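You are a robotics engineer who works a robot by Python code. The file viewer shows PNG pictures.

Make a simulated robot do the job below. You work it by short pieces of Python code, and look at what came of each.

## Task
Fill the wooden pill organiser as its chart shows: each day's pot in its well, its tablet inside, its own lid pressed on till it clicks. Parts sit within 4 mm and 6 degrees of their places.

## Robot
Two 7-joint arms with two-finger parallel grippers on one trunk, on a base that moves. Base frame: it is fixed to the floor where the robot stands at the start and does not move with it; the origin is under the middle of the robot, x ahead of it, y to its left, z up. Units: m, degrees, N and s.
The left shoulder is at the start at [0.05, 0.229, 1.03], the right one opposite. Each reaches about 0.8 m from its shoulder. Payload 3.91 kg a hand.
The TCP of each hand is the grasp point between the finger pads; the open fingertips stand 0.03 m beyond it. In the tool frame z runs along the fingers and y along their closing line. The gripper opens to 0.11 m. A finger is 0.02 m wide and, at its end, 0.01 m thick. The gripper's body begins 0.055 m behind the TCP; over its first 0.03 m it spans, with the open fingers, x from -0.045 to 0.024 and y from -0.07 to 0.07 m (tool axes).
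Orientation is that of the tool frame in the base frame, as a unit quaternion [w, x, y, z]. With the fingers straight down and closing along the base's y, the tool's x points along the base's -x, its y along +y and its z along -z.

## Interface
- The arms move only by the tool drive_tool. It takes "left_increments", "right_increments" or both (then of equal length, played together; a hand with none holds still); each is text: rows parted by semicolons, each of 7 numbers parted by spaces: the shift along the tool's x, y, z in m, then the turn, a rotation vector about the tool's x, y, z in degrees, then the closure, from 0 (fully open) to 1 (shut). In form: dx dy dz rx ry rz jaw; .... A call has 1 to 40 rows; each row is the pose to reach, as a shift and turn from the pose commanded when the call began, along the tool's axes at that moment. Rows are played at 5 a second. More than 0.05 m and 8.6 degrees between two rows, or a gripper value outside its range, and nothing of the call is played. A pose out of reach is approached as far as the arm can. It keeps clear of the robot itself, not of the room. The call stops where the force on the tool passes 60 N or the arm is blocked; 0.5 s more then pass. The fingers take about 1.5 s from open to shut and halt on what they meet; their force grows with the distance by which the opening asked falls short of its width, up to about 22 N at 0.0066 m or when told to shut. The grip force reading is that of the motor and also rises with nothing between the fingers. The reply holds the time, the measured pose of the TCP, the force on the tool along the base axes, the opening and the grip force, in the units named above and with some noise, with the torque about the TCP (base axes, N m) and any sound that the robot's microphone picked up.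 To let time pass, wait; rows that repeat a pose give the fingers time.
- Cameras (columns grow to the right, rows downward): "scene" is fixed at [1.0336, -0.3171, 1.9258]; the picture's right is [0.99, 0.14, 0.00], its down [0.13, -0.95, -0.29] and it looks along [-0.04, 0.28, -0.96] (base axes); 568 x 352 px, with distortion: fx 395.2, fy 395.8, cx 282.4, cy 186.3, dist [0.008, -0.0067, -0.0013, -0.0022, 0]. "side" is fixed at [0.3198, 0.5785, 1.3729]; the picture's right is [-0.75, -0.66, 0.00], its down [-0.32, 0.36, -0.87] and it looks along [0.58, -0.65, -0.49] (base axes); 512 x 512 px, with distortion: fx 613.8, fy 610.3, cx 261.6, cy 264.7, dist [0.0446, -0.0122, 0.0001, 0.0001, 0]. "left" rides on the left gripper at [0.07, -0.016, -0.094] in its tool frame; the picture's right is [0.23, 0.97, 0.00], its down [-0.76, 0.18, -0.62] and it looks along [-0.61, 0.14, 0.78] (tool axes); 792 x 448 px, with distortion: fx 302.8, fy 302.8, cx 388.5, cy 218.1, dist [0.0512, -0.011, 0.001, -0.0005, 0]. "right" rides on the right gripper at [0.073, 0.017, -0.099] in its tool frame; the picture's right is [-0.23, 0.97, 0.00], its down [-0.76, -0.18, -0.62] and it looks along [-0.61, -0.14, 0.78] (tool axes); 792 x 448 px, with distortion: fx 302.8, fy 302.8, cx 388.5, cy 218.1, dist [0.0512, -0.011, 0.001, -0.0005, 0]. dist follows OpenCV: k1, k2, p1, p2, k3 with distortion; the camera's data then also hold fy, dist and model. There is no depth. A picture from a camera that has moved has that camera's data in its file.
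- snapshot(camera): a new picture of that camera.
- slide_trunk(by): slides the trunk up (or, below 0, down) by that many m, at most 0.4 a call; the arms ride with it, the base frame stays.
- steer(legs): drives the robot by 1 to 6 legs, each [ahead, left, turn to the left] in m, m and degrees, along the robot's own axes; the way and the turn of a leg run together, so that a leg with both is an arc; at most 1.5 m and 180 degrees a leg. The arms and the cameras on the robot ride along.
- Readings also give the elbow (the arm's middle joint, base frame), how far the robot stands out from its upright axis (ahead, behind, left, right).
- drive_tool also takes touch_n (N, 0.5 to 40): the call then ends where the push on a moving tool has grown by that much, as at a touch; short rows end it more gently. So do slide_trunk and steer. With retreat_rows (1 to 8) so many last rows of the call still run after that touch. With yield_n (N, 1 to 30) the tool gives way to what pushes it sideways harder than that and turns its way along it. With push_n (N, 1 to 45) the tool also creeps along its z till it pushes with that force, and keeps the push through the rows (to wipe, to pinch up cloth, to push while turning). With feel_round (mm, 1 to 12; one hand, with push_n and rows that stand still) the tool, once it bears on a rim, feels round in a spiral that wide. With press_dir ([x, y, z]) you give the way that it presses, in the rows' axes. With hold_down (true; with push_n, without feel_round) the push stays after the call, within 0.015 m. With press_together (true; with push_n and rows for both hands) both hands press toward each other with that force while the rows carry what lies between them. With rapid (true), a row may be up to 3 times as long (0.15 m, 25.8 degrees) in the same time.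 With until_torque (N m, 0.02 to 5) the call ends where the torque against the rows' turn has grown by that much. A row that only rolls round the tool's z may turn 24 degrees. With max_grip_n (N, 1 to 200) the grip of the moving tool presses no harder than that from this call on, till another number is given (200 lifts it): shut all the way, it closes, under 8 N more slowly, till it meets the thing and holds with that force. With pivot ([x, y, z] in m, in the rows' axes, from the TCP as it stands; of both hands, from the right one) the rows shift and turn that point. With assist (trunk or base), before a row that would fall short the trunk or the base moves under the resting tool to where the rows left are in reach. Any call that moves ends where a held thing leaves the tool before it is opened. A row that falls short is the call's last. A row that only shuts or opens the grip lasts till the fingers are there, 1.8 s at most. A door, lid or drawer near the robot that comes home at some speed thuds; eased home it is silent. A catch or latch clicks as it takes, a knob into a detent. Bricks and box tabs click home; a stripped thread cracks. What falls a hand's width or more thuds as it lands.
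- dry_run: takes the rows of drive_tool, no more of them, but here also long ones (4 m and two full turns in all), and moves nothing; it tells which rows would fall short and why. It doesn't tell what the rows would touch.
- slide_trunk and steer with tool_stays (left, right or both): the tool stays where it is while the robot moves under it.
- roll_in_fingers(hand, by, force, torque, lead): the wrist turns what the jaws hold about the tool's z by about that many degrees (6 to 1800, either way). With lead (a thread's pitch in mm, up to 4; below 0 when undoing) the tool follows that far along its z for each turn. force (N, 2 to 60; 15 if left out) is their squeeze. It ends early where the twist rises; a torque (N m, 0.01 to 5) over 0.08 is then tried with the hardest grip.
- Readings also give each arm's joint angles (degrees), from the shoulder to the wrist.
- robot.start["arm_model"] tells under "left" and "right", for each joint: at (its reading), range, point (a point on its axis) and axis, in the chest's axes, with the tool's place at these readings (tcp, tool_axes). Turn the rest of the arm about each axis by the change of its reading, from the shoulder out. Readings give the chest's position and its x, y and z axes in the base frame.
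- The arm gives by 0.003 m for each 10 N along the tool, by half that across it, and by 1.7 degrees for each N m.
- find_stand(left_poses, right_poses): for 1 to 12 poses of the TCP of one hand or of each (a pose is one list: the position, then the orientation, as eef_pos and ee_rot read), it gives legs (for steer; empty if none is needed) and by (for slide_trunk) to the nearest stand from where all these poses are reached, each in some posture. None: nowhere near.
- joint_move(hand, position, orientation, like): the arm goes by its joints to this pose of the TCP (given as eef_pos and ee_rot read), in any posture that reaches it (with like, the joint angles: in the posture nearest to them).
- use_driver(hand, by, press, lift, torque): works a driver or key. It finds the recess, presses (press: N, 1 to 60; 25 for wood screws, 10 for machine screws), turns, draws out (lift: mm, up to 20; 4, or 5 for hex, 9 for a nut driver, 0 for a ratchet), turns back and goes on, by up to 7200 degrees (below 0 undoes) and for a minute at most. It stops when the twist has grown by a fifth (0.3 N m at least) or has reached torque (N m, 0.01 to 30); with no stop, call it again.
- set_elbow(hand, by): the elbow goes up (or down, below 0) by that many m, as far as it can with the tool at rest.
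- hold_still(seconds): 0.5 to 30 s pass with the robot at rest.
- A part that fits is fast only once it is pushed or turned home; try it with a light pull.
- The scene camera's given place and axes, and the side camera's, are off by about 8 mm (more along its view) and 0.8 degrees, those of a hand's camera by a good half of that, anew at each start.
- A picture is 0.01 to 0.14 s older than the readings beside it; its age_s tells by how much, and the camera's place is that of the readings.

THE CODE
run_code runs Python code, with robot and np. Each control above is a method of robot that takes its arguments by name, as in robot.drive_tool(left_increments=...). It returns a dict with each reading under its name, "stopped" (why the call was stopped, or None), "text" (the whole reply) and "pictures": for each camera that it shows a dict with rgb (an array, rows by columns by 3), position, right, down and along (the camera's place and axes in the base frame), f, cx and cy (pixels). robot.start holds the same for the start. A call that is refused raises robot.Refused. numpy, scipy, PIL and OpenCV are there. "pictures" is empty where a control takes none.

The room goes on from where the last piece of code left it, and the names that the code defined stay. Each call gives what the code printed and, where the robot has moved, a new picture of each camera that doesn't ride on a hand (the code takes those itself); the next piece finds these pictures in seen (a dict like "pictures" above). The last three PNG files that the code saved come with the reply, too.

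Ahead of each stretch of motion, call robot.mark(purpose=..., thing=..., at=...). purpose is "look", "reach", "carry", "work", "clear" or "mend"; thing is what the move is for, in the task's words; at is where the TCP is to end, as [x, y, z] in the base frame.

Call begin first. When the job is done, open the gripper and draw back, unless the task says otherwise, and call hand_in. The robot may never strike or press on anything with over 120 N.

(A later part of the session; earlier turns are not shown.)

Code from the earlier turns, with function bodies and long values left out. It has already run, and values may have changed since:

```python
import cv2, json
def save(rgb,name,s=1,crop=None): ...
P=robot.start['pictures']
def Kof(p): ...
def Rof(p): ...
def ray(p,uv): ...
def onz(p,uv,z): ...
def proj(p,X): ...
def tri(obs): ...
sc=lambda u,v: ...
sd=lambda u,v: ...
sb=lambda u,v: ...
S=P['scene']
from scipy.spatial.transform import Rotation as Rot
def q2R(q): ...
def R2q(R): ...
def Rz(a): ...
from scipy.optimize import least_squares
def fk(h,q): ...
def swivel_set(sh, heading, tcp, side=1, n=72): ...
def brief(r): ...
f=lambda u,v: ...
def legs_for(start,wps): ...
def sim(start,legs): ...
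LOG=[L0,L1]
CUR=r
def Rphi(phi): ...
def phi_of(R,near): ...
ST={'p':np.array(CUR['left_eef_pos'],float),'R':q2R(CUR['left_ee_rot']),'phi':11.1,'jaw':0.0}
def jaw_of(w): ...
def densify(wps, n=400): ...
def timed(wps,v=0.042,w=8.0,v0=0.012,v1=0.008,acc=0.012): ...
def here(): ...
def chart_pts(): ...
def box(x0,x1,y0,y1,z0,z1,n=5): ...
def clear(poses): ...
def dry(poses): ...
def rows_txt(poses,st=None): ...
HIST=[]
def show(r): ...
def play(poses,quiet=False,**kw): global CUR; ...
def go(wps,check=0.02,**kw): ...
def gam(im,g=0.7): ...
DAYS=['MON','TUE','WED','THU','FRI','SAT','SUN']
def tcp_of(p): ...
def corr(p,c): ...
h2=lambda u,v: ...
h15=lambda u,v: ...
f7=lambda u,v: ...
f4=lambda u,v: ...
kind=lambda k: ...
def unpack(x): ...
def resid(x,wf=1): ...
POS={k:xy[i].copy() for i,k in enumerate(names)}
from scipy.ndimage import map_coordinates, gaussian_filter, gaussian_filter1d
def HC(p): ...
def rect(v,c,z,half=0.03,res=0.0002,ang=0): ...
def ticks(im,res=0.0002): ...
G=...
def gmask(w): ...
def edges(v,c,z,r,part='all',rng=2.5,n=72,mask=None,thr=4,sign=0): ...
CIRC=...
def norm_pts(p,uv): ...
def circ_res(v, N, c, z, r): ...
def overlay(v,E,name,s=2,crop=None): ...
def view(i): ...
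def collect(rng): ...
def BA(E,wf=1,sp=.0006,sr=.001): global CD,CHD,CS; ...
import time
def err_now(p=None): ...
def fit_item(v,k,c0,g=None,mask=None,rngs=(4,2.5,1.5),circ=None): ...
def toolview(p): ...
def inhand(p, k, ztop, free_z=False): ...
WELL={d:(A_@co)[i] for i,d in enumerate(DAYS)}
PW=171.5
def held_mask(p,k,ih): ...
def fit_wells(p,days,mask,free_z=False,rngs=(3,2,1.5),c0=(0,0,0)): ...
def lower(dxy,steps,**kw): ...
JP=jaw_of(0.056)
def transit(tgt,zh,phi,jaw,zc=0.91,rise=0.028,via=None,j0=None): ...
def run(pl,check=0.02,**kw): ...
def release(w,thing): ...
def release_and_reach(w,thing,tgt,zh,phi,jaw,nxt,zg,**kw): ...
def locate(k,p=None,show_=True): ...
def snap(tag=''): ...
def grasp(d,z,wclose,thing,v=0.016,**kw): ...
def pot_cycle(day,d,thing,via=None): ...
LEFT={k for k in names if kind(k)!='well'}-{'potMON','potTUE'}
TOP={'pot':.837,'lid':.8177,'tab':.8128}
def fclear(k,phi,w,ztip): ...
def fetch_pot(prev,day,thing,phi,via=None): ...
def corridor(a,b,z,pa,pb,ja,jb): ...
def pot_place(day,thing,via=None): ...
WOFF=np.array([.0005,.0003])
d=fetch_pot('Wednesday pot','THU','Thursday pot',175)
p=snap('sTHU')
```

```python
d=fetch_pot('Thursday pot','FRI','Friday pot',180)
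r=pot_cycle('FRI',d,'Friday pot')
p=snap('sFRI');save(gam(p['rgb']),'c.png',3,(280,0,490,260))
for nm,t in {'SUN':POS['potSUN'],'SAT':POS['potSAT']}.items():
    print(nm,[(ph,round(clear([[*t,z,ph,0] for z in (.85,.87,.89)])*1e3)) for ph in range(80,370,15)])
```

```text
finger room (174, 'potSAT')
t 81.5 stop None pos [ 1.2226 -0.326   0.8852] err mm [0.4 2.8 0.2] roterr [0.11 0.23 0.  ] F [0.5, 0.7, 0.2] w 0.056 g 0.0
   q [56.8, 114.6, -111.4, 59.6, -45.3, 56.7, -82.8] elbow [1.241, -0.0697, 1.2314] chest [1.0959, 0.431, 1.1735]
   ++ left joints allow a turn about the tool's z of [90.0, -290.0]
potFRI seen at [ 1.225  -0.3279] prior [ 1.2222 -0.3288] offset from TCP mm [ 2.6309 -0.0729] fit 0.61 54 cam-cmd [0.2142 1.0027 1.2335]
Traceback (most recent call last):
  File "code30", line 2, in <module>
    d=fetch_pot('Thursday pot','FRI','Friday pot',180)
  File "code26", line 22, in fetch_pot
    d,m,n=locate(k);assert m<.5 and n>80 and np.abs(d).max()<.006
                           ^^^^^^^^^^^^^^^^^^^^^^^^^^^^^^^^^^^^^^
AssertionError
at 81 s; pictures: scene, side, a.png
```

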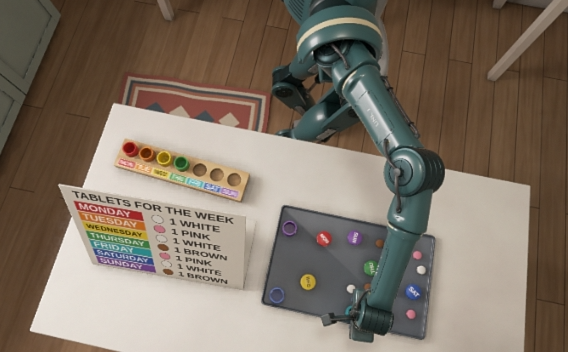

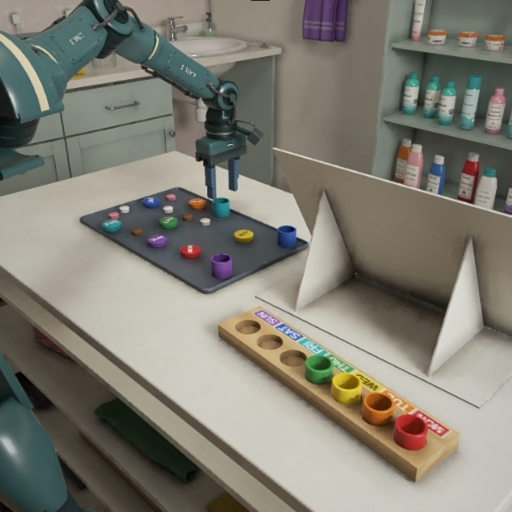

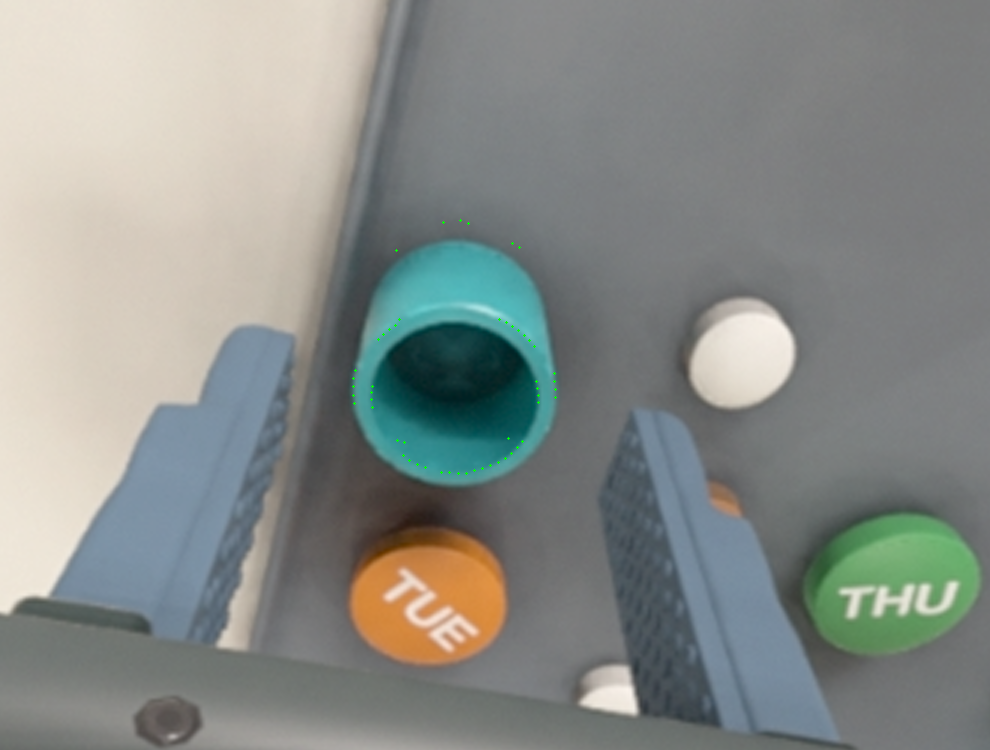

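```python
def coarse(v,k,c0,mask,span=.009,g=None):
    g=g or G;im=cv2.GaussianBlur(v['rgb'].astype(np.float32),(0,0),1.0)
    gm=np.sqrt((cv2.Sobel(im,cv2.CV_32F,1,0)**2+cv2.Sobel(im,cv2.CV_32F,0,1)**2).sum(2));gm=np.minimum(gm,200)*(mask==0)
    a=np.linspace(0,2*np.pi,48,endpoint=False);u=np.stack([np.cos(a),np.sin(a),0*a],1);pts=[]
    for zk,rk,part in CIRC[kind(k)]:
        X=np.array([c0[0],c0[1],g[zk]])+g[rk]*u;d=X-v['position'];f=(d[:,:2]*u[:,:2]).sum(1)
        pts.append(X[{'all':f>-9,'far':f>0,'near':f<0}[part]])
    pts=np.vstack(pts);s=np.arange(-span,span+1e-6,.0005);O=np.stack(np.meshgrid(s,s,[0]),-1).reshape(-1,3)
    uv=proj(v,(pts[None]+O[:,None]).reshape(-1,3));sc_=map_coordinates(gm,[uv[:,1],uv[:,0]],order=1).reshape(len(O),-1).mean(1)
    return np.array(c0)+O[sc_.argmax(),:2]
def locate(k,p=None,show_=True):
    time.sleep(.3);p=p or snap('h'+k);v=HC(p);mk=gmask(p['w']);c,m,n,E=fit_item(v,k,coarse(v,k,POS[k],mk),mask=mk,rngs=(2,1.5));t,R=tcp_of(p)
    d=c-t[:2];print(k,'seen at',c,'prior',POS[k],'offset from TCP mm',d*1e3,'fit',round(m,2),n)
    if show_: overlay(p,E,'a.png',3,(230,30,560,280))
    return d,m,n
d,m,n=locate('potFRI')
UP={}
for p in LOG[5:]:
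    if p['tag'].startswith('h'):
        v=HC(p);mk=gmask(p['w'])
        for k in LEFT-{'potFRI'}:
            uv=proj(v,[*POS[k],TOP[kind(k)]])[0];dist=np.linalg.norm(POS[k]-v['position'][:2])
            if 25<uv[0]<770 and 25<uv[1]<420 and dist<.17 and mk[int(uv[1]),int(uv[0])]==0 and (np.array([*POS[k],.81])-v['position'])@v['along']>.05:
                try: c,m_,n_,E=fit_item(v,k,coarse(v,k,POS[k],mk,.005),mask=mk,rngs=(2,1.5))
                except Exception: continue
                if m_<.3 and n_>45: UP.setdefault(k,[]).append(c)
for k,cs_ in sorted(UP.items()):
    print(k,((np.array(cs_)-POS[k])*1e3).round(1).tolist());POS[k]=np.median(cs_,0)
```

```text
potFRI seen at [ 1.2283 -0.327 ] prior [ 1.2222 -0.3288] offset from TCP mm [5.9216 0.7468] fit 0.2 135
lidMON [[0.2, -0.1], [2.6, 0.2], [2.3, 1.0]]
lidTUE [[1.0, -0.2], [1.0, -0.2]]
p1 [[0.5, 2.6]]
p2 [[1.0, 1.8]]
potSUN [[0.1, -0.1]]
w1 [[1.9, 2.2], [1.5, 0.2], [1.5, 0.2]]
w2 [[1.0, 1.5]]
at 81 s; pictures: a.png
```

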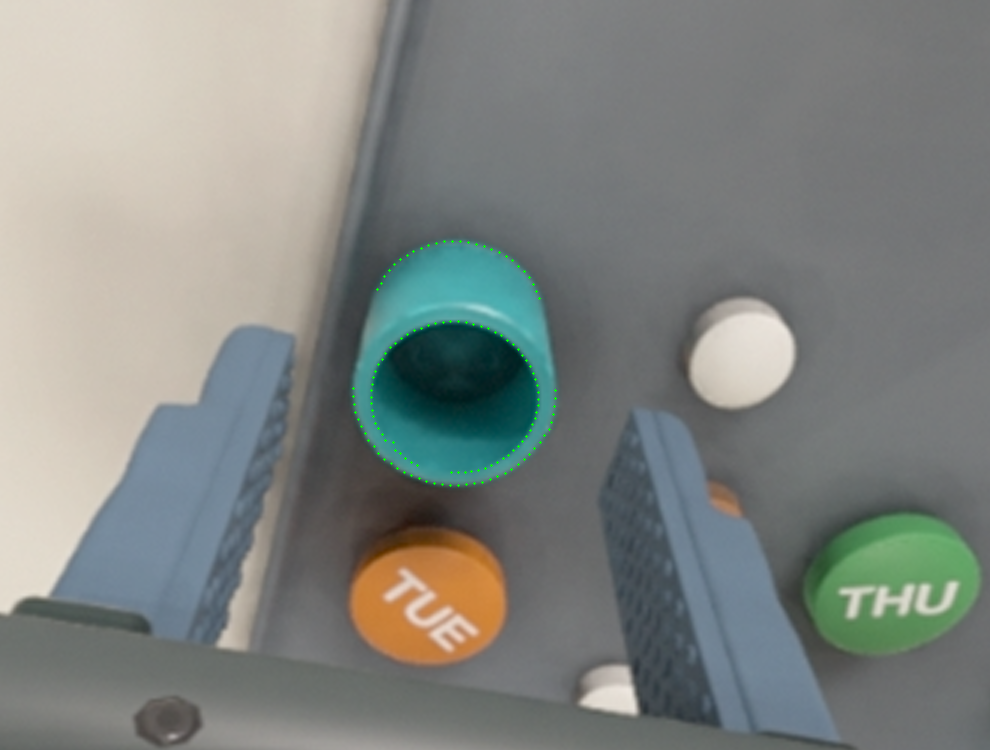

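```python
LEFT.discard('potFRI')
r=pot_cycle('FRI',d,'Friday pot')
p=snap('sFRI');save(gam(p['rgb']),'c.png',3,(280,0,490,260))
for nm,t in {'SUN':POS['potSUN'],'SAT':POS['potSAT']}.items():
    print(nm,t,[(ph,round(clear([[*t,z,ph,0] for z in (.85,.87,.89)])*1e3)) for ph in range(80,370,15)])
```

```text
t 83.8 stop None pos [ 1.2281 -0.3271  0.8512] err mm [-0.   0.9  0.9] roterr [0.11 0.11 0.11] F [0.2, -1.2, 0.7] w 0.0371 g 21.3
   q [62.4, 110.6, -121.6, 55.5, -40.9, 53.4, -86.1] elbow [1.2329, -0.0775, 1.2055] chest [1.0958, 0.4311, 1.1735]
   ++ left_mean force [-0.2, 0.07, -0.02]
   ++ right_mean force [0.34, -0.12, 0.02]
   ++ left joints allow a turn about the tool's z of [90.0, -280.0]
t 88.3 stop None pos [0.7517 0.0053 0.8796] err mm [-1.6 -0.5  1.6] roterr [0.24 0.1  0.24] F [0.5, 0.3, -0.4] w 0.0371 g 21.9
   q [28.5, 56.6, -29.1, 105.5, -117.1, 100.6, 9.9] elbow [1.0407, -0.0738, 1.0212] chest [1.0947, 0.4309, 1.1706]
   ++ left joints allow a turn about the tool's z of [180.0, -170.0]
inhand [-0.5758  0.0186 13.8284] 0.18 well corr [ 1.5684  1.0497 -0.1708] 0.27 [38, 59] dxy [1.2945 0.9703] dz 0.02024508062952739
t 90.5 stop None pos [0.7546 0.0053 0.8597] err mm [ 0.1 -1.5  1.9] roterr [0.14 0.33 0.24] F [-3.8, -0.4, 3.0] w 0.0371 g 21.5
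   q [26.3, 56.6, -29.9, 105.0, -118.6, 97.6, 9.7] elbow [1.0485, -0.0655, 1.0189] chest [1.0946, 0.4311, 1.1706]
   ++ left joints allow a turn about the tool's z of [180.0, -170.0]
SUN [ 1.0308 -0.1292] [(80, 34), (95, 36), (110, 45), (125, 45), (140, 42), (155, 37), (170, 18), (185, 2), (200, 5), (215, 9), (230, 26), (245, 48), (260, 50), (275, 42), (290, 45), (305, 45), (320, 37), (335, 34), (350, 45), (365, 55)]
SAT [ 1.0194 -0.307 ] [(80, 35), (95, 39), (110, 15), (125, 8), (140, 12), (155, 20), (170, 41), (185, 60), (200, 44), (215, 35), (230, 38), (245, 38), (260, 30), (275, 27), (290, 40), (305, 54), (320, 61), (335, 63), (350, 55), (365, 39)]
at 91 s; pictures: scene, side, b.png, c.png
```

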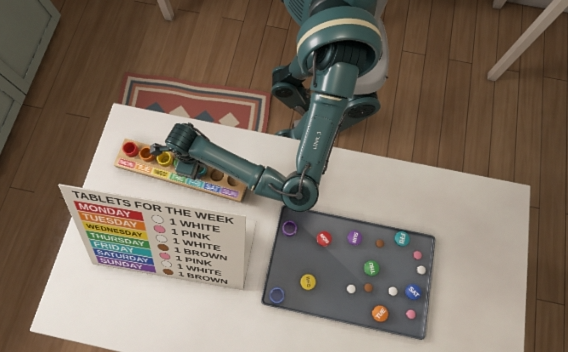

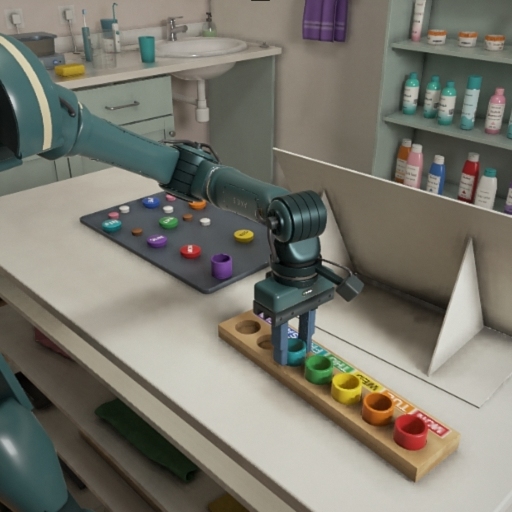

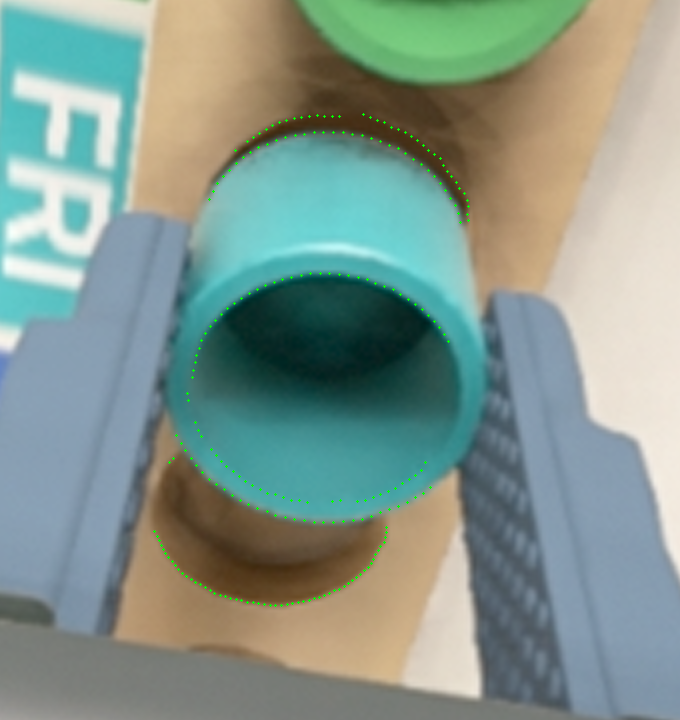

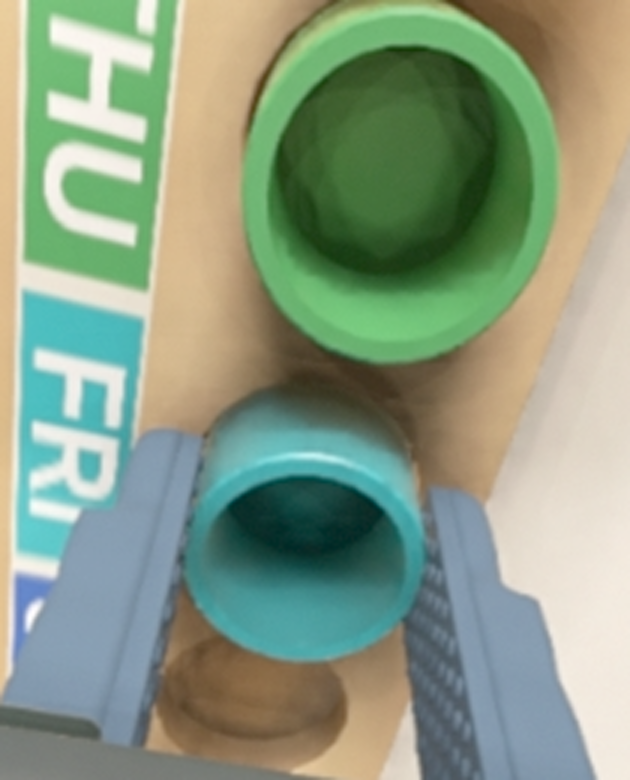

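```python
vo=[[.88,-.015,.91,PW,JP],[1.005,-.06,.91,PW,JP],[1.075,-.16,.91,176,JP],[1.065,-.27,.905,183,JP]]
d=fetch_pot('Friday pot','SAT','Saturday pot',185,via=vo)
r=grasp(d,0.8503,0.030,'Saturday pot');assert r['stopped'] is None and 0.036<r['left_grip_width']<0.040
j=ST['jaw'];vb=[[1.065,-.27,.905,183,j],[1.075,-.16,.915,176,j],[1.005,-.06,.915,PW,j],[.88,-.015,.915,PW,j]]
r=pot_place('SAT','Saturday pot',via=vb)
p=snap('sSAT');save(gam(p['rgb']),'c.png',3,(280,0,490,260))
```

```text
finger room (119, 'potSUN')
t 95.4 stop None pos [ 1.0206 -0.3058  0.8867] err mm [1.2 1.2 1.7] roterr [ 0.11  0.   -0.19] F [0.3, -0.4, -0.3] w 0.056 g 0.0
   q [25.8, 105.3, -69.2, 72.1, -59.1, 56.6, -45.8] elbow [1.1709, -0.0988, 1.236] chest [1.0954, 0.4305, 1.1726]
   ++ left joints allow a turn about the tool's z of [130.0, -270.0]
potSAT seen at [ 1.0229 -0.3087] prior [ 1.0194 -0.307 ] offset from TCP mm [ 3.192  -2.3868] fit 0.1 139
t 97.5 stop None pos [ 1.0231 -0.3097  0.8514] err mm [ 0.5 -0.3  1.1] roterr [ 0.11  0.   -0.19] F [0.4, 0.3, 0.1] w 0.0379 g 17.6
   q [25.0, 100.8, -71.5, 68.0, -58.1, 53.5, -47.8] elbow [1.1643, -0.1031, 1.2099] chest [1.0954, 0.4305, 1.1726]
   ++ left_mean force [0.09, 0.02, 0.09]
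   ++ right_mean force [0.06, 0.02, -0.04]
   ++ left joints allow a turn about the tool's z of [120.0, -220.0]
t 101.6 stop None pos [ 0.8045 -0.0021  0.8778] err mm [ 0.  -0.2 -0.2] roterr [-0.11  0.12  0.01] F [0.0, -0.2, -0.2] w 0.0379 g 18.1
   q [-48.3, 118.0, 16.0, 114.7, -86.5, 50.4, 19.7] elbow [1.0204, -0.0927, 1.2577] chest [1.0948, 0.4322, 1.1708]
   ++ left joints allow a turn about the tool's z of [190.0, -170.0]
inhand [-0.6128  0.0094 14.3056] 0.24 well corr [2.3739 0.3345 0.0066] 0.14 [19, 65] dxy [1.7702 0.5598] dz 0.019241710126125123
t 103.3 stop stopped in row 6 (left hand): the force on the tool changed by as much as was asked; the commanded pose now lies on the row's line, as far along as the tool got pos [ 0.8051 -0.0008  0.8682] err mm [0. 0. 0.] roterr [-0.11  0.12 -0.1 ] F [-1.2, -0.1, 0.4] w 0.0379 g 18.0
   q [-50.3, 118.5, 16.0, 114.5, -87.7, 48.6, 20.6] elbow [1.0158, -0.0934, 1.255] chest [1.0947, 0.4323, 1.1707]
   ++ left joints allow a turn about the tool's z of [190.0, -150.0]
   ++ stopped in row 6 (left hand) the force on the tool changed by as much as was asked; the commanded pose now lies on the row's line, as far along as the tool got
Traceback (most recent call last):
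  File "code33", line 6, in <module>
    r=pot_place('SAT','Saturday pot',via=vb)
  File "code29", line 12, in pot_place
    r=play(pl,touch_n=5);assert r['stopped'] is None
                                ^^^^^^^^^^^^^^^^^^^^
AssertionError
at 103 s; pictures: scene, side, a.png, b.png
```

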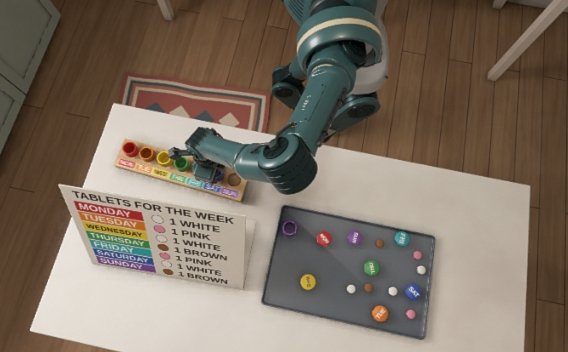

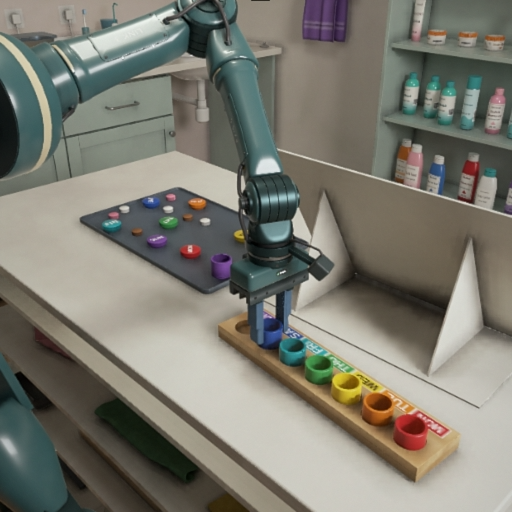

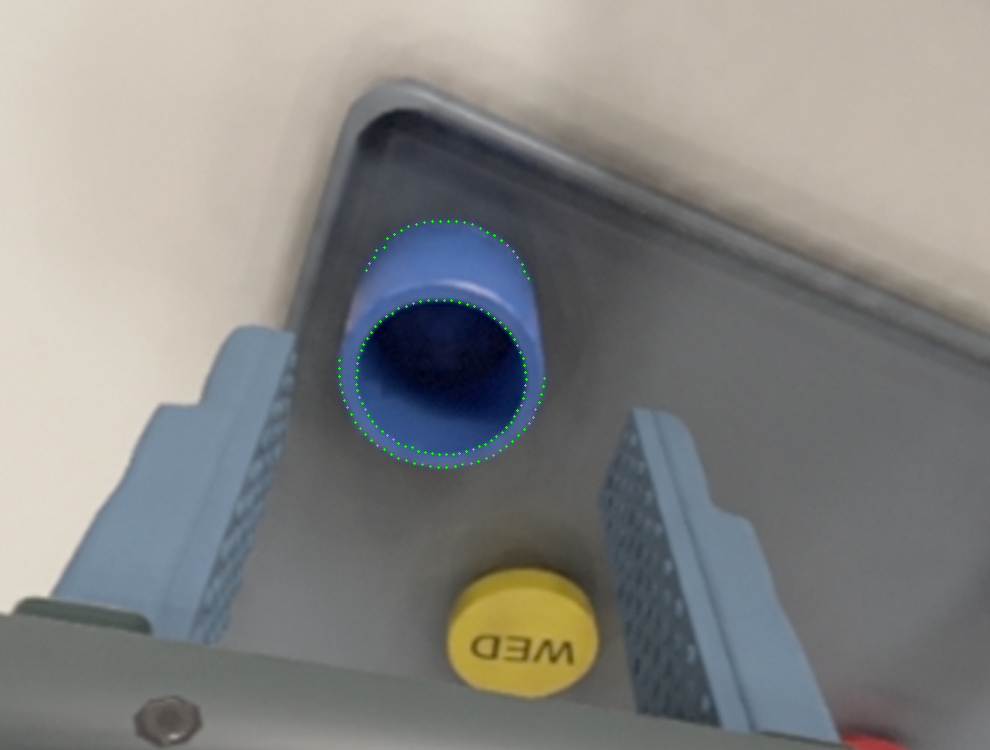

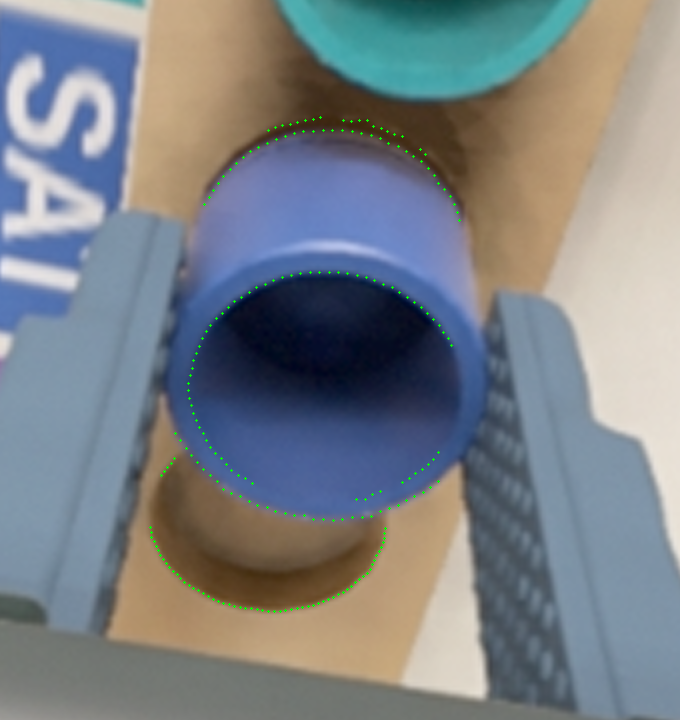

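```python
p=snap('sSAT')
ih,m,E1=inhand(p,'potSAT',0.015,True);mk=held_mask(p,'potSAT',ih);c,m2,E=fit_wells(p,['SUN'],mk,c0=(.002,0,0));t,R=tcp_of(p)
print(ih,c,t,p['raw']-p['position'],'pot-well',(t+R@(np.array([-.0006,0,.0143])+[0,0,.033]))-[*(WELL['SAT']+c[:2]),G['zw']])
overlay(p,E+E1,'a.png',5,(280,0,490,270))
def shift(a,b,box_):
    x0,y0,x1,y1=box_;A=cv2.cvtColor(a,cv2.COLOR_RGB2GRAY).astype(np.float32);B=cv2.cvtColor(b,cv2.COLOR_RGB2GRAY).astype(np.float32)
    W=np.array([[1,0,x0],[0,1,y0]],np.float32);cc,W=cv2.findTransformECC(A[y0:y1,x0:x1],B,W,cv2.MOTION_TRANSLATION,(3,100,1e-6),None,3);return W[:,2]-[x0,y0],cc
D2=robot.snapshot(camera='side')['pictures']['side'];S3=robot.snapshot(camera='scene')['pictures']['scene']
for bx in[(395,455,440,485),(432,412,462,460)]:
    s_,cc=shift(P['side']['rgb'],D2['rgb'],bx);u=np.array([(bx[0]+bx[2])/2,(bx[1]+bx[3])/2]);print(s_,cc,(onz(view('side'),u+s_,.82)-onz(view('side'),u,.82))*1e3)
print('ref',shift(P['side']['rgb'],D2['rgb'],(80,190,170,240)))
for bx in[(112,158,160,178),(228,168,256,204)]:
    s_,cc=shift(S['rgb'],S3['rgb'],bx);u=np.array([(bx[0]+bx[2])/2,(bx[1]+bx[3])/2]);print(s_,cc,(onz(view('scene'),u+s_,.82)-onz(view('scene'),u,.82))*1e3)
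print('ref',shift(S['rgb'],S3['rgb'],(80,210,220,280)))
```

```text
[-0.0003 -0.0001  0.0139] [0.0012 0.0008 0.    ] [ 0.805  -0.0013  0.8691] [-0.0003 -0.0015  0.    ] pot-well [ 0.0001 -0.0003 -0.0026]
[-0.051   0.0535] 0.8812685017357974 [0.0046 0.1106 0.    ]
[-1.453   0.8396] 0.16884770983885858 [0.6652 2.5053 0.    ]
ref (array([-0.1225,  0.1328]), 0.9751420127399574)
[1.2774 0.1314] 0.6744080353904879 [3.7115 0.1075 0.    ]
[0.0689 0.1159] 0.5378651646153454 [ 0.2494 -0.3127  0.    ]
ref (array([ 0.002 , -0.0015]), 0.9794480594650116)
at 103 s; pictures: a.png
```

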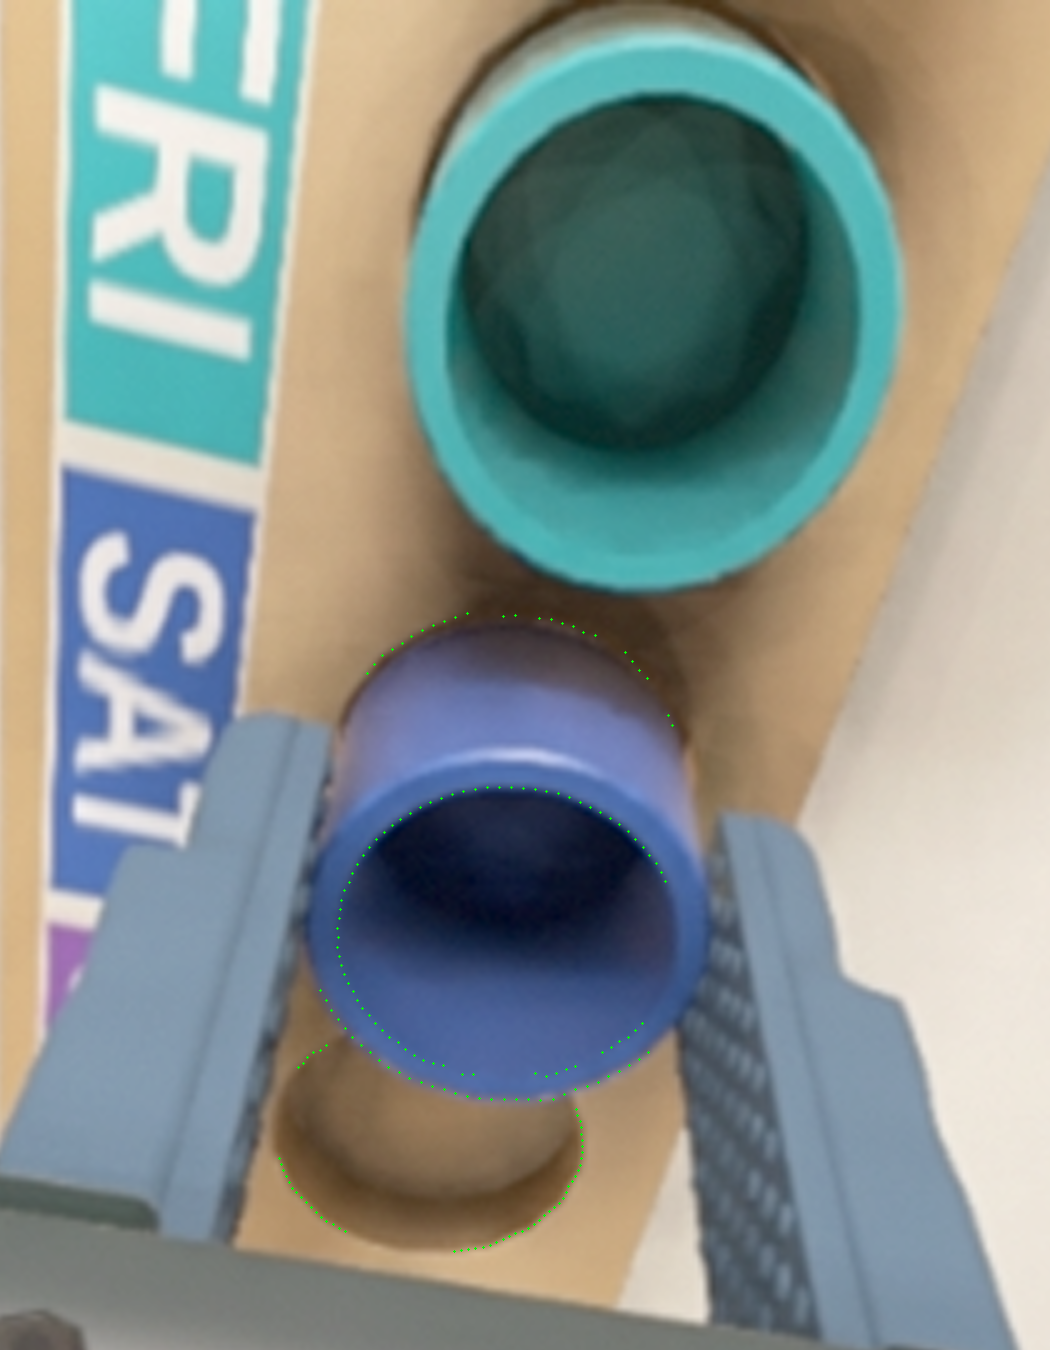

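```python
robot.mark(purpose='carry',thing='Saturday pot',at=[*map(float,WELL['SAT']),0.860])
r=play(lower([-.0006,0],np.array([1,2,2.5,2,1.2,.6,0,0])*1e-3),touch_n=5)
p=snap('sSAT');save(gam(p['rgb']),'c.png',3,(280,0,490,260))
```

```text
t 104.5 stop stopped in row 3 (left hand): the force on the tool changed by as much as was asked; the commanded pose now lies on the row's line, as far along as the tool got pos [ 0.8054 -0.0005  0.8665] err mm [0. 0. 0.] roterr [-0.11  0.01  0.01] F [-0.2, -1.1, -0.4] w 0.0379 g 18.2
   q [-50.5, 118.7, 16.1, 114.5, -87.7, 48.5, 20.8] elbow [1.0126, -0.0918, 1.2525] chest [1.0947, 0.4321, 1.1708]
   ++ left joints allow a turn about the tool's z of [190.0, -150.0]
   ++ stopped in row 3 (left hand) the force on the tool changed by as much as was asked; the commanded pose now lies on the row's line, as far along as the tool got
at 105 s; pictures: scene, side, c.png
```

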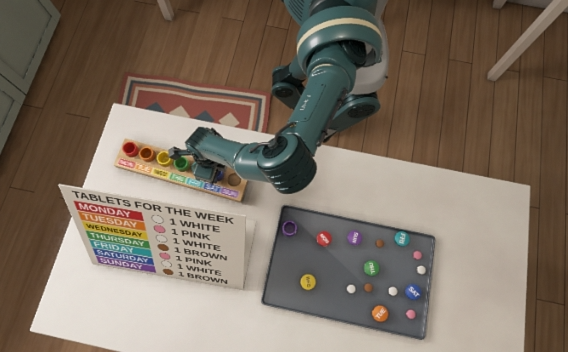

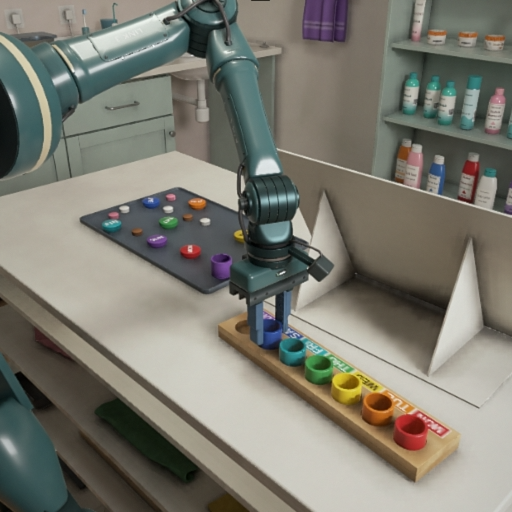

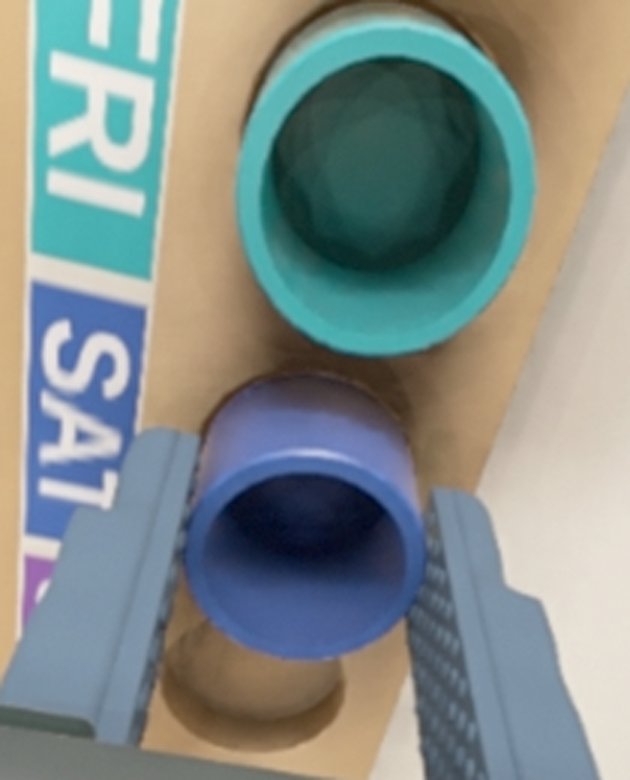

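```python
def avg_snap(cam,n=8):
    ps=[robot.snapshot(camera=cam)['pictures'][cam] for _ in range(n)];return np.mean([q['rgb'] for q in ps],0).round().astype(np.uint8)
p['rgb']=avg_snap('left');D=avg_snap('side')
print(CUR['left_wrist_torque'],HIST[-2][1]['left_wrist_torque'])
def inhand_tilt(p,k,ih,parts=None):
    v=toolview(p);kd=kind(k);m=gmask(p['w']);top={'pot':'zp','lid':'zl','tab':'ztab'}[kd];out=[]
    for zk,rk,part in CIRC[kd]:
        z=G[zk]-G[top]-ih[2];c=np.array([-ih[0],ih[1]])
        for rng in(2,1.5):
            uv=edges(v,c,z,G[rk],part,rng,n=96,mask=m);N=norm_pts(v,uv)
            s=least_squares(lambda c:circ_res(v,N,c,z,G[rk]),c,loss='soft_l1',f_scale=.3,x_scale=1e-3);c=s.x
        out.append((zk,rk,round(-c[0]*1e3,2),round(c[1]*1e3,2),len(uv)))
    return out
for q in LOG[6:]:
    if q['tag'] in ['gMON']+['p'+d for d in DAYS]+['sSAT','sFRI']:
        ih,_,_=inhand(q,'pot',0.015,True);print(q['tag'],(ih*1e3).round(1),inhand_tilt(q,'pot',ih))
ih=np.array([-.0006,0,.0143]);mk=held_mask(p,'potSAT',ih);c,m2,E=fit_wells(p,['SUN'],mk,c0=(.002,0,0),rngs=(4,3,2,1.5));t,R=tcp_of(p);print(c,m2,len(E[0]),'pot-well',(t+R@(ih+[0,0,.033]))-[*(WELL['SAT']+c[:2]),G['zw']])
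a=np.linspace(0,6.28,90);ring=lambda c,z,r:np.c_[c[0]+r*np.cos(a),c[1]+r*np.sin(a),z+0*a]
overlay(p,E+[proj(HC(p),ring(WELL['SAT']+c[:2],G['zw'],G['rw']))],'a.png',8,(320,100,450,260))
save(gam(p['rgb'],.6),'b.png',8,(320,100,450,260))
save(gam(D),'c.png',12,(225,290,325,380))
```

```text
[0.01, -0.01, -0.01] [0.0, 0.02, 0.01]
gMON [ 0.3 -0.1 15.2] [('zp', 'rpi', np.float64(0.17), np.float64(-0.06), 81), ('zp', 'rpo', np.float64(0.67), np.float64(-0.05), 32), ('zt', 'rpo', np.float64(0.34), np.float64(-0.09), 37)]
pMON [ 0.7  0.  14.5] [('zp', 'rpi', np.float64(0.51), np.float64(0.0), 70), ('zp', 'rpo', np.float64(0.94), np.float64(-0.11), 32), ('zt', 'rpo', np.float64(0.87), np.float64(0.02), 35)]
pTUE [-0.2  0.  14.8] [('zp', 'rpi', np.float64(-0.25), np.float64(0.02), 81), ('zp', 'rpo', np.float64(-0.02), np.float64(-0.08), 33), ('zt', 'rpo', np.float64(-0.05), np.float64(-0.04), 36)]
pWED [ 0.8  0.  13.5] [('zp', 'rpi', np.float64(0.62), np.float64(-0.01), 80), ('zp', 'rpo', np.float64(1.01), np.float64(-0.12), 33), ('zt', 'rpo', np.float64(0.93), np.float64(0.11), 37)]
pTHU [ 1.4 -0.  14.6] [('zp', 'rpi', np.float64(1.32), np.float64(-0.01), 78), ('zp', 'rpo', np.float64(1.59), np.float64(-0.09), 31), ('zt', 'rpo', np.float64(1.49), np.float64(-0.0), 35)]
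pFRI [-0.6  0.  13.8] [('zp', 'rpi', np.float64(-0.67), np.float64(0.0), 72), ('zp', 'rpo', np.float64(-0.5), np.float64(-0.08), 32), ('zt', 'rpo', np.float64(-0.44), np.float64(0.08), 36)]
sFRI [-1.   0.1 14.4] [('zp', 'rpi', np.float64(-1.03), np.float64(0.09), 66), ('zp', 'rpo', np.float64(-0.99), np.float64(0.01), 33), ('zt', 'rpo', np.float64(-1.25), np.float64(0.07), 18)]
pSAT [-0.6  0.  14.3] [('zp', 'rpi', np.float64(-0.75), np.float64(0.0), 68), ('zp', 'rpo', np.float64(-0.43), np.float64(-0.01), 33), ('zt', 'rpo', np.float64(-0.4), np.float64(0.08), 36)]
sSAT [-0.3 -0.1 13.9] [('zp', 'rpi', np.float64(-0.31), np.float64(-0.04), 73), ('zp', 'rpo', np.float64(-0.26), np.float64(-0.05), 33), ('zt', 'rpo', np.float64(-0.52), np.float64(-0.94), 28)]
sSAT [-0.3 -0.  13.8] [('zp', 'rpi', np.float64(-0.29), np.float64(-0.02), 73), ('zp', 'rpo', np.float64(-0.22), np.float64(-0.06), 33), ('zt', 'rpo', np.float64(-0.18), np.float64(-0.93), 26)]
[0.0016 0.0008 0.    ] 0.10384665227628531 48 pot-well [ 0.0005  0.0005 -0.0039]
at 105 s; pictures: a.png, b.png, c.png
```

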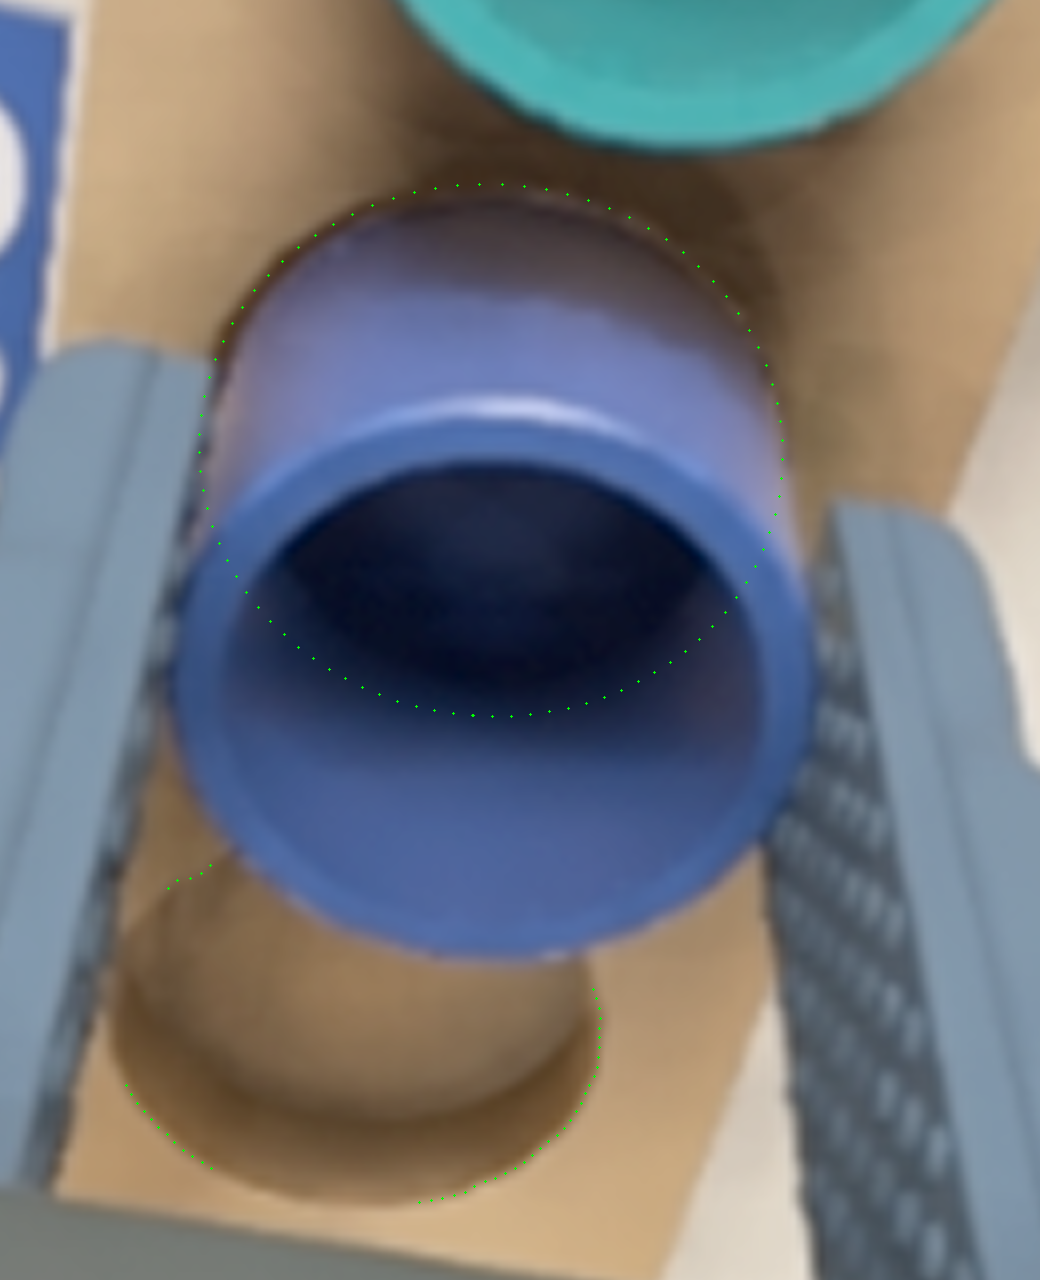

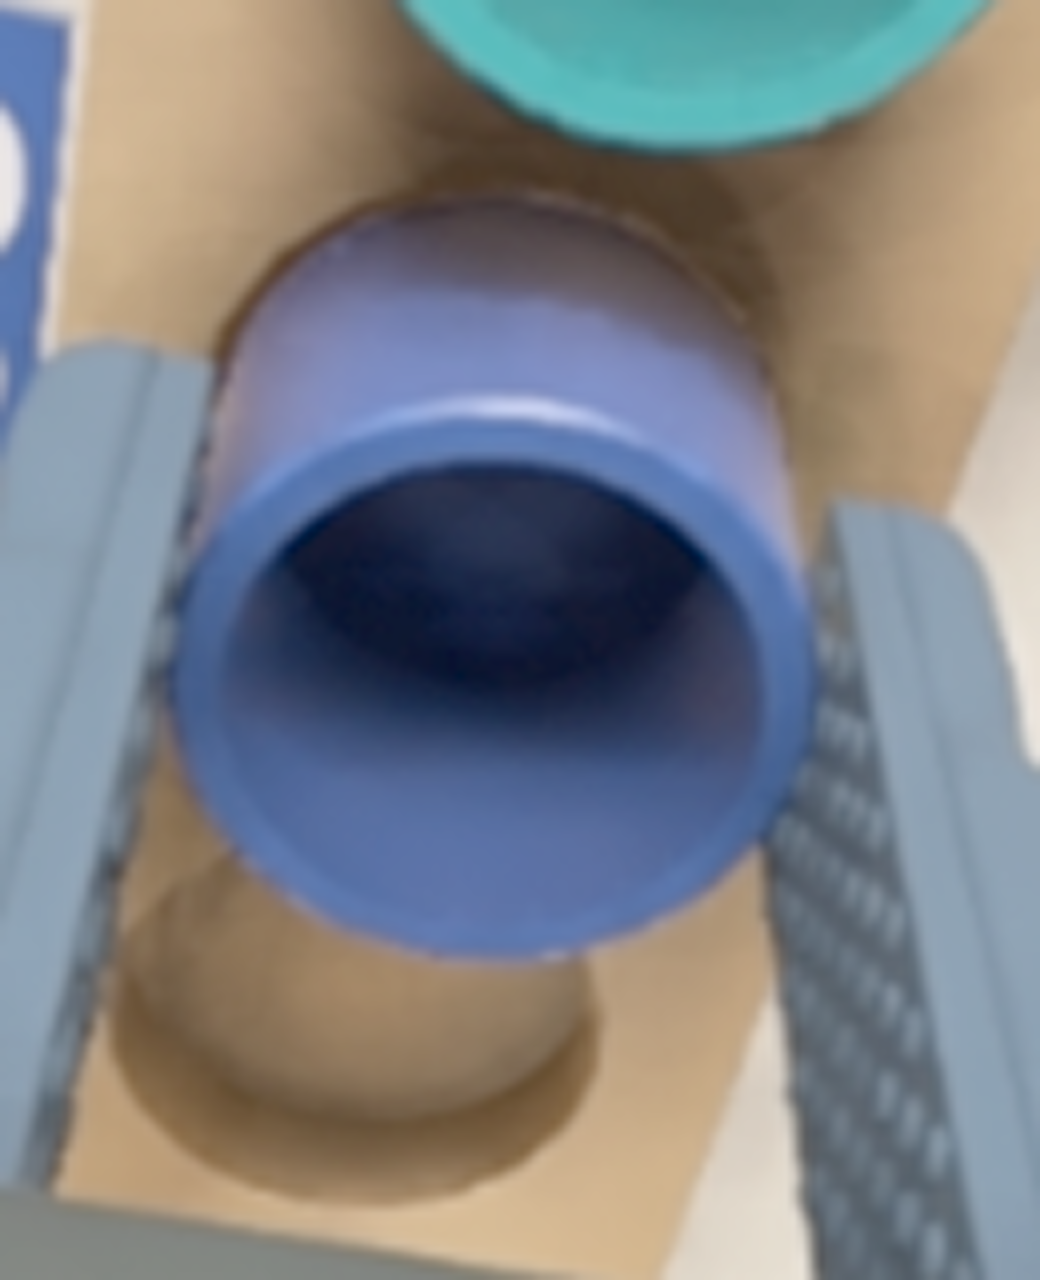

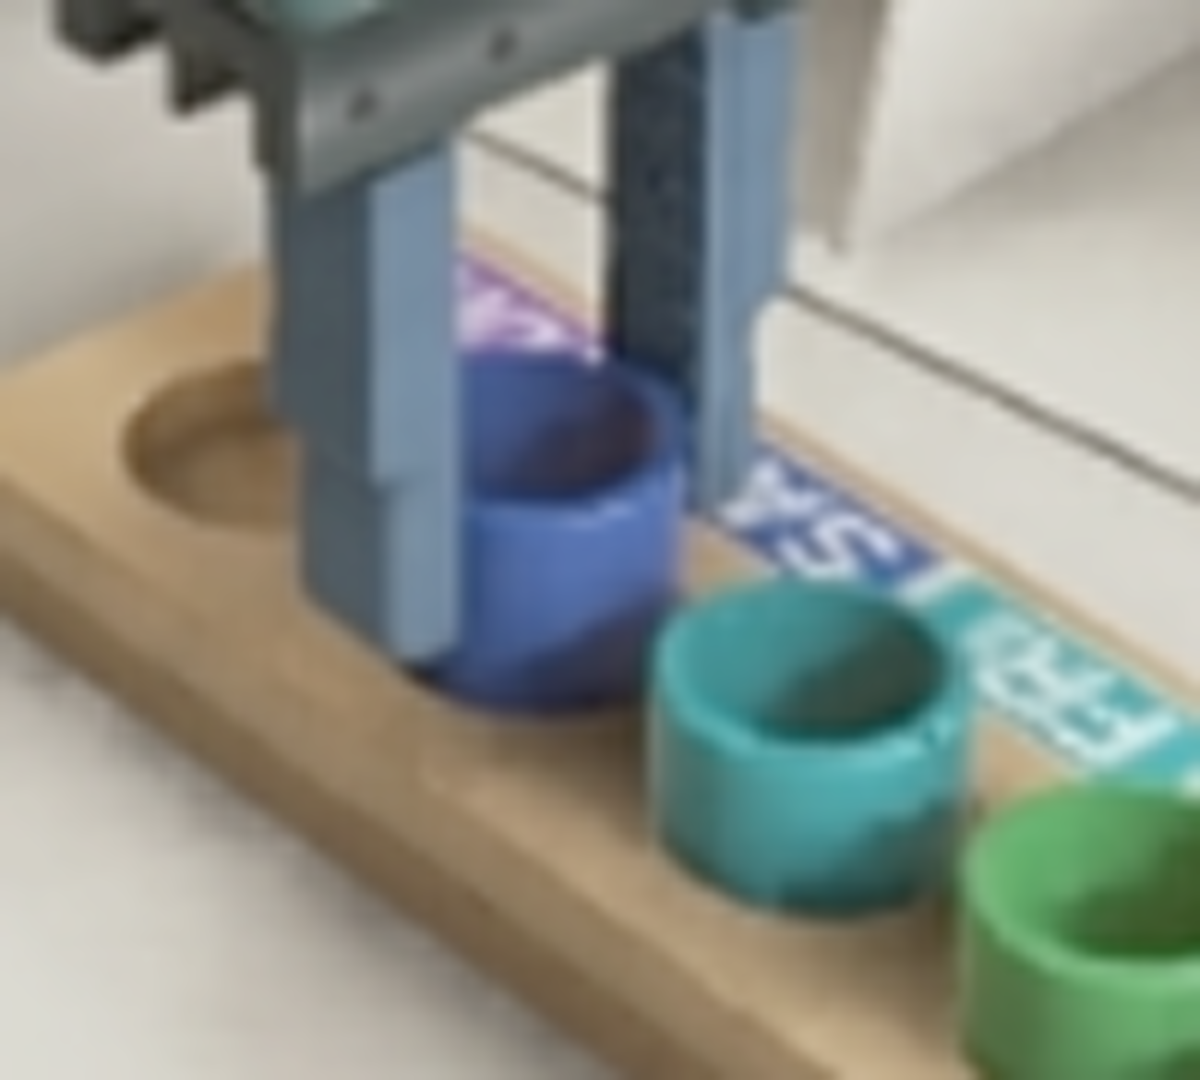

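```python
h=np.array(here());pl=[]
for dz in np.cumsum([0,1,1.3,1.3,1.3,1.2,1,.6,.3,0,0])*1e-3: pl.append([h[0]-.0006,h[1]-.0006,h[2]-dz,h[3],h[4]])
r=play(pl,touch_n=7)
p=snap('sSAT');save(gam(p['rgb']),'c.png',3,(280,0,490,260))
```

```text
t 106.9 stop None pos [ 0.8038 -0.0005  0.8595] err mm [-1.   0.6  1. ] roterr [-0.11  0.12 -0.1 ] F [0.5, -0.3, 2.9] w 0.0379 g 18.0
   q [-52.4, 119.4, 16.5, 113.6, -87.9, 47.3, 21.0] elbow [1.0082, -0.0913, 1.2529] chest [1.0949, 0.4323, 1.1708]
   ++ left_mean force [0.57, -0.3, 2.31]
   ++ right_mean force [-0.39, -0.09, -0.16]
   ++ left joints allow a turn about the tool's z of [190.0, -150.0]
at 107 s; pictures: scene, side, c.png
```

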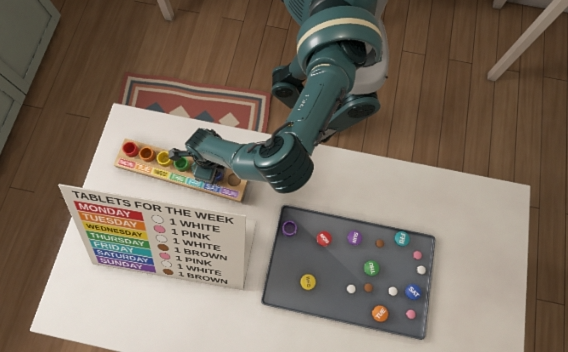

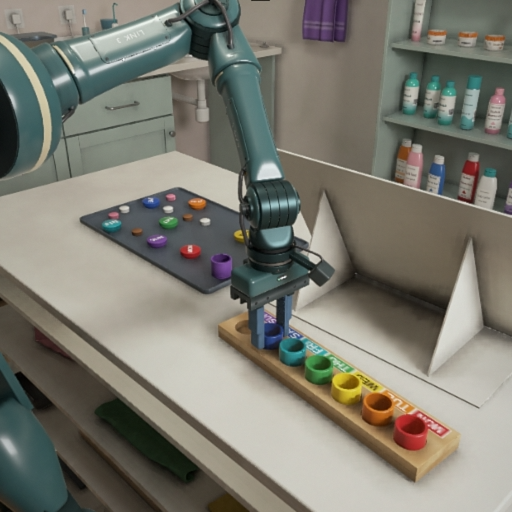

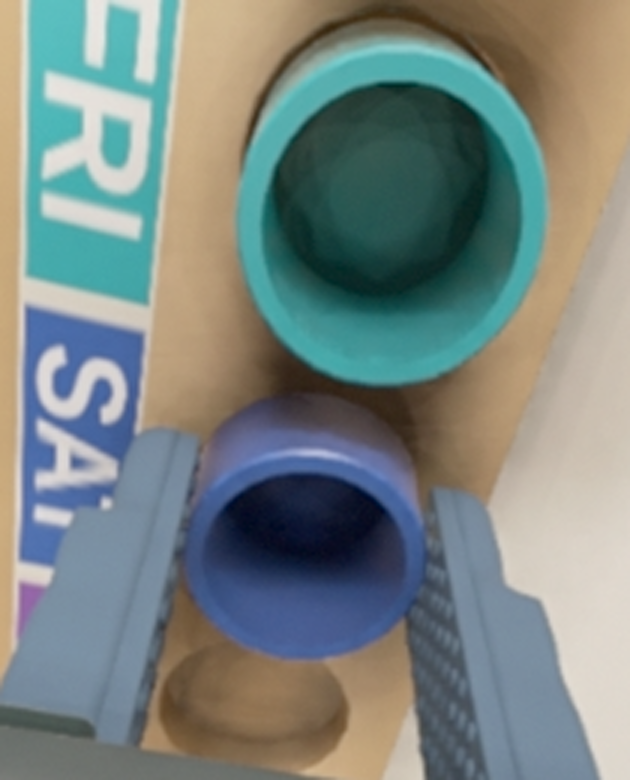

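```python
vo=[[.89,-.018,.905,162,JP],[.99,-.065,.905,148,JP]]
d=fetch_pot('Saturday pot','SUN','Sunday pot',140,via=vo)
j=ST['jaw']
print(dry([[*POS['potSUN'],.85,140,j],[1.0,-.07,.91,150,j],[*WELL['SUN'],.91,PW,j],[*WELL['SUN'],.86,PW,j]]))
print(dry([[*POS['potSUN'],.85,140,j],[1.0,-.07,.91,150,j],[*WELL['SUN'],.91,PW,j],[*WELL['MON'],.89,PW,j]]))
```

```text
finger room (1000, None)
t 110.4 stop None pos [ 1.0319 -0.1297  0.8854] err mm [ 1.1 -0.5  0.4] roterr [0.23 0.28 0.01] F [0.4, 0.5, 0.1] w 0.056 g 0.1
   q [15.7, 124.7, -72.5, 118.7, -71.9, 31.2, -60.5] elbow [1.1762, -0.0566, 1.33] chest [1.0948, 0.4311, 1.1737]
   ++ left joints allow a turn about the tool's z of [110.0, -340.0]
potSUN seen at [ 1.0314 -0.1281] prior [ 1.0308 -0.1292] offset from TCP mm [0.3118 1.467 ] fit 0.2 138
every row is in reach
every row is in reach
at 110 s; pictures: scene, side, a.png
```

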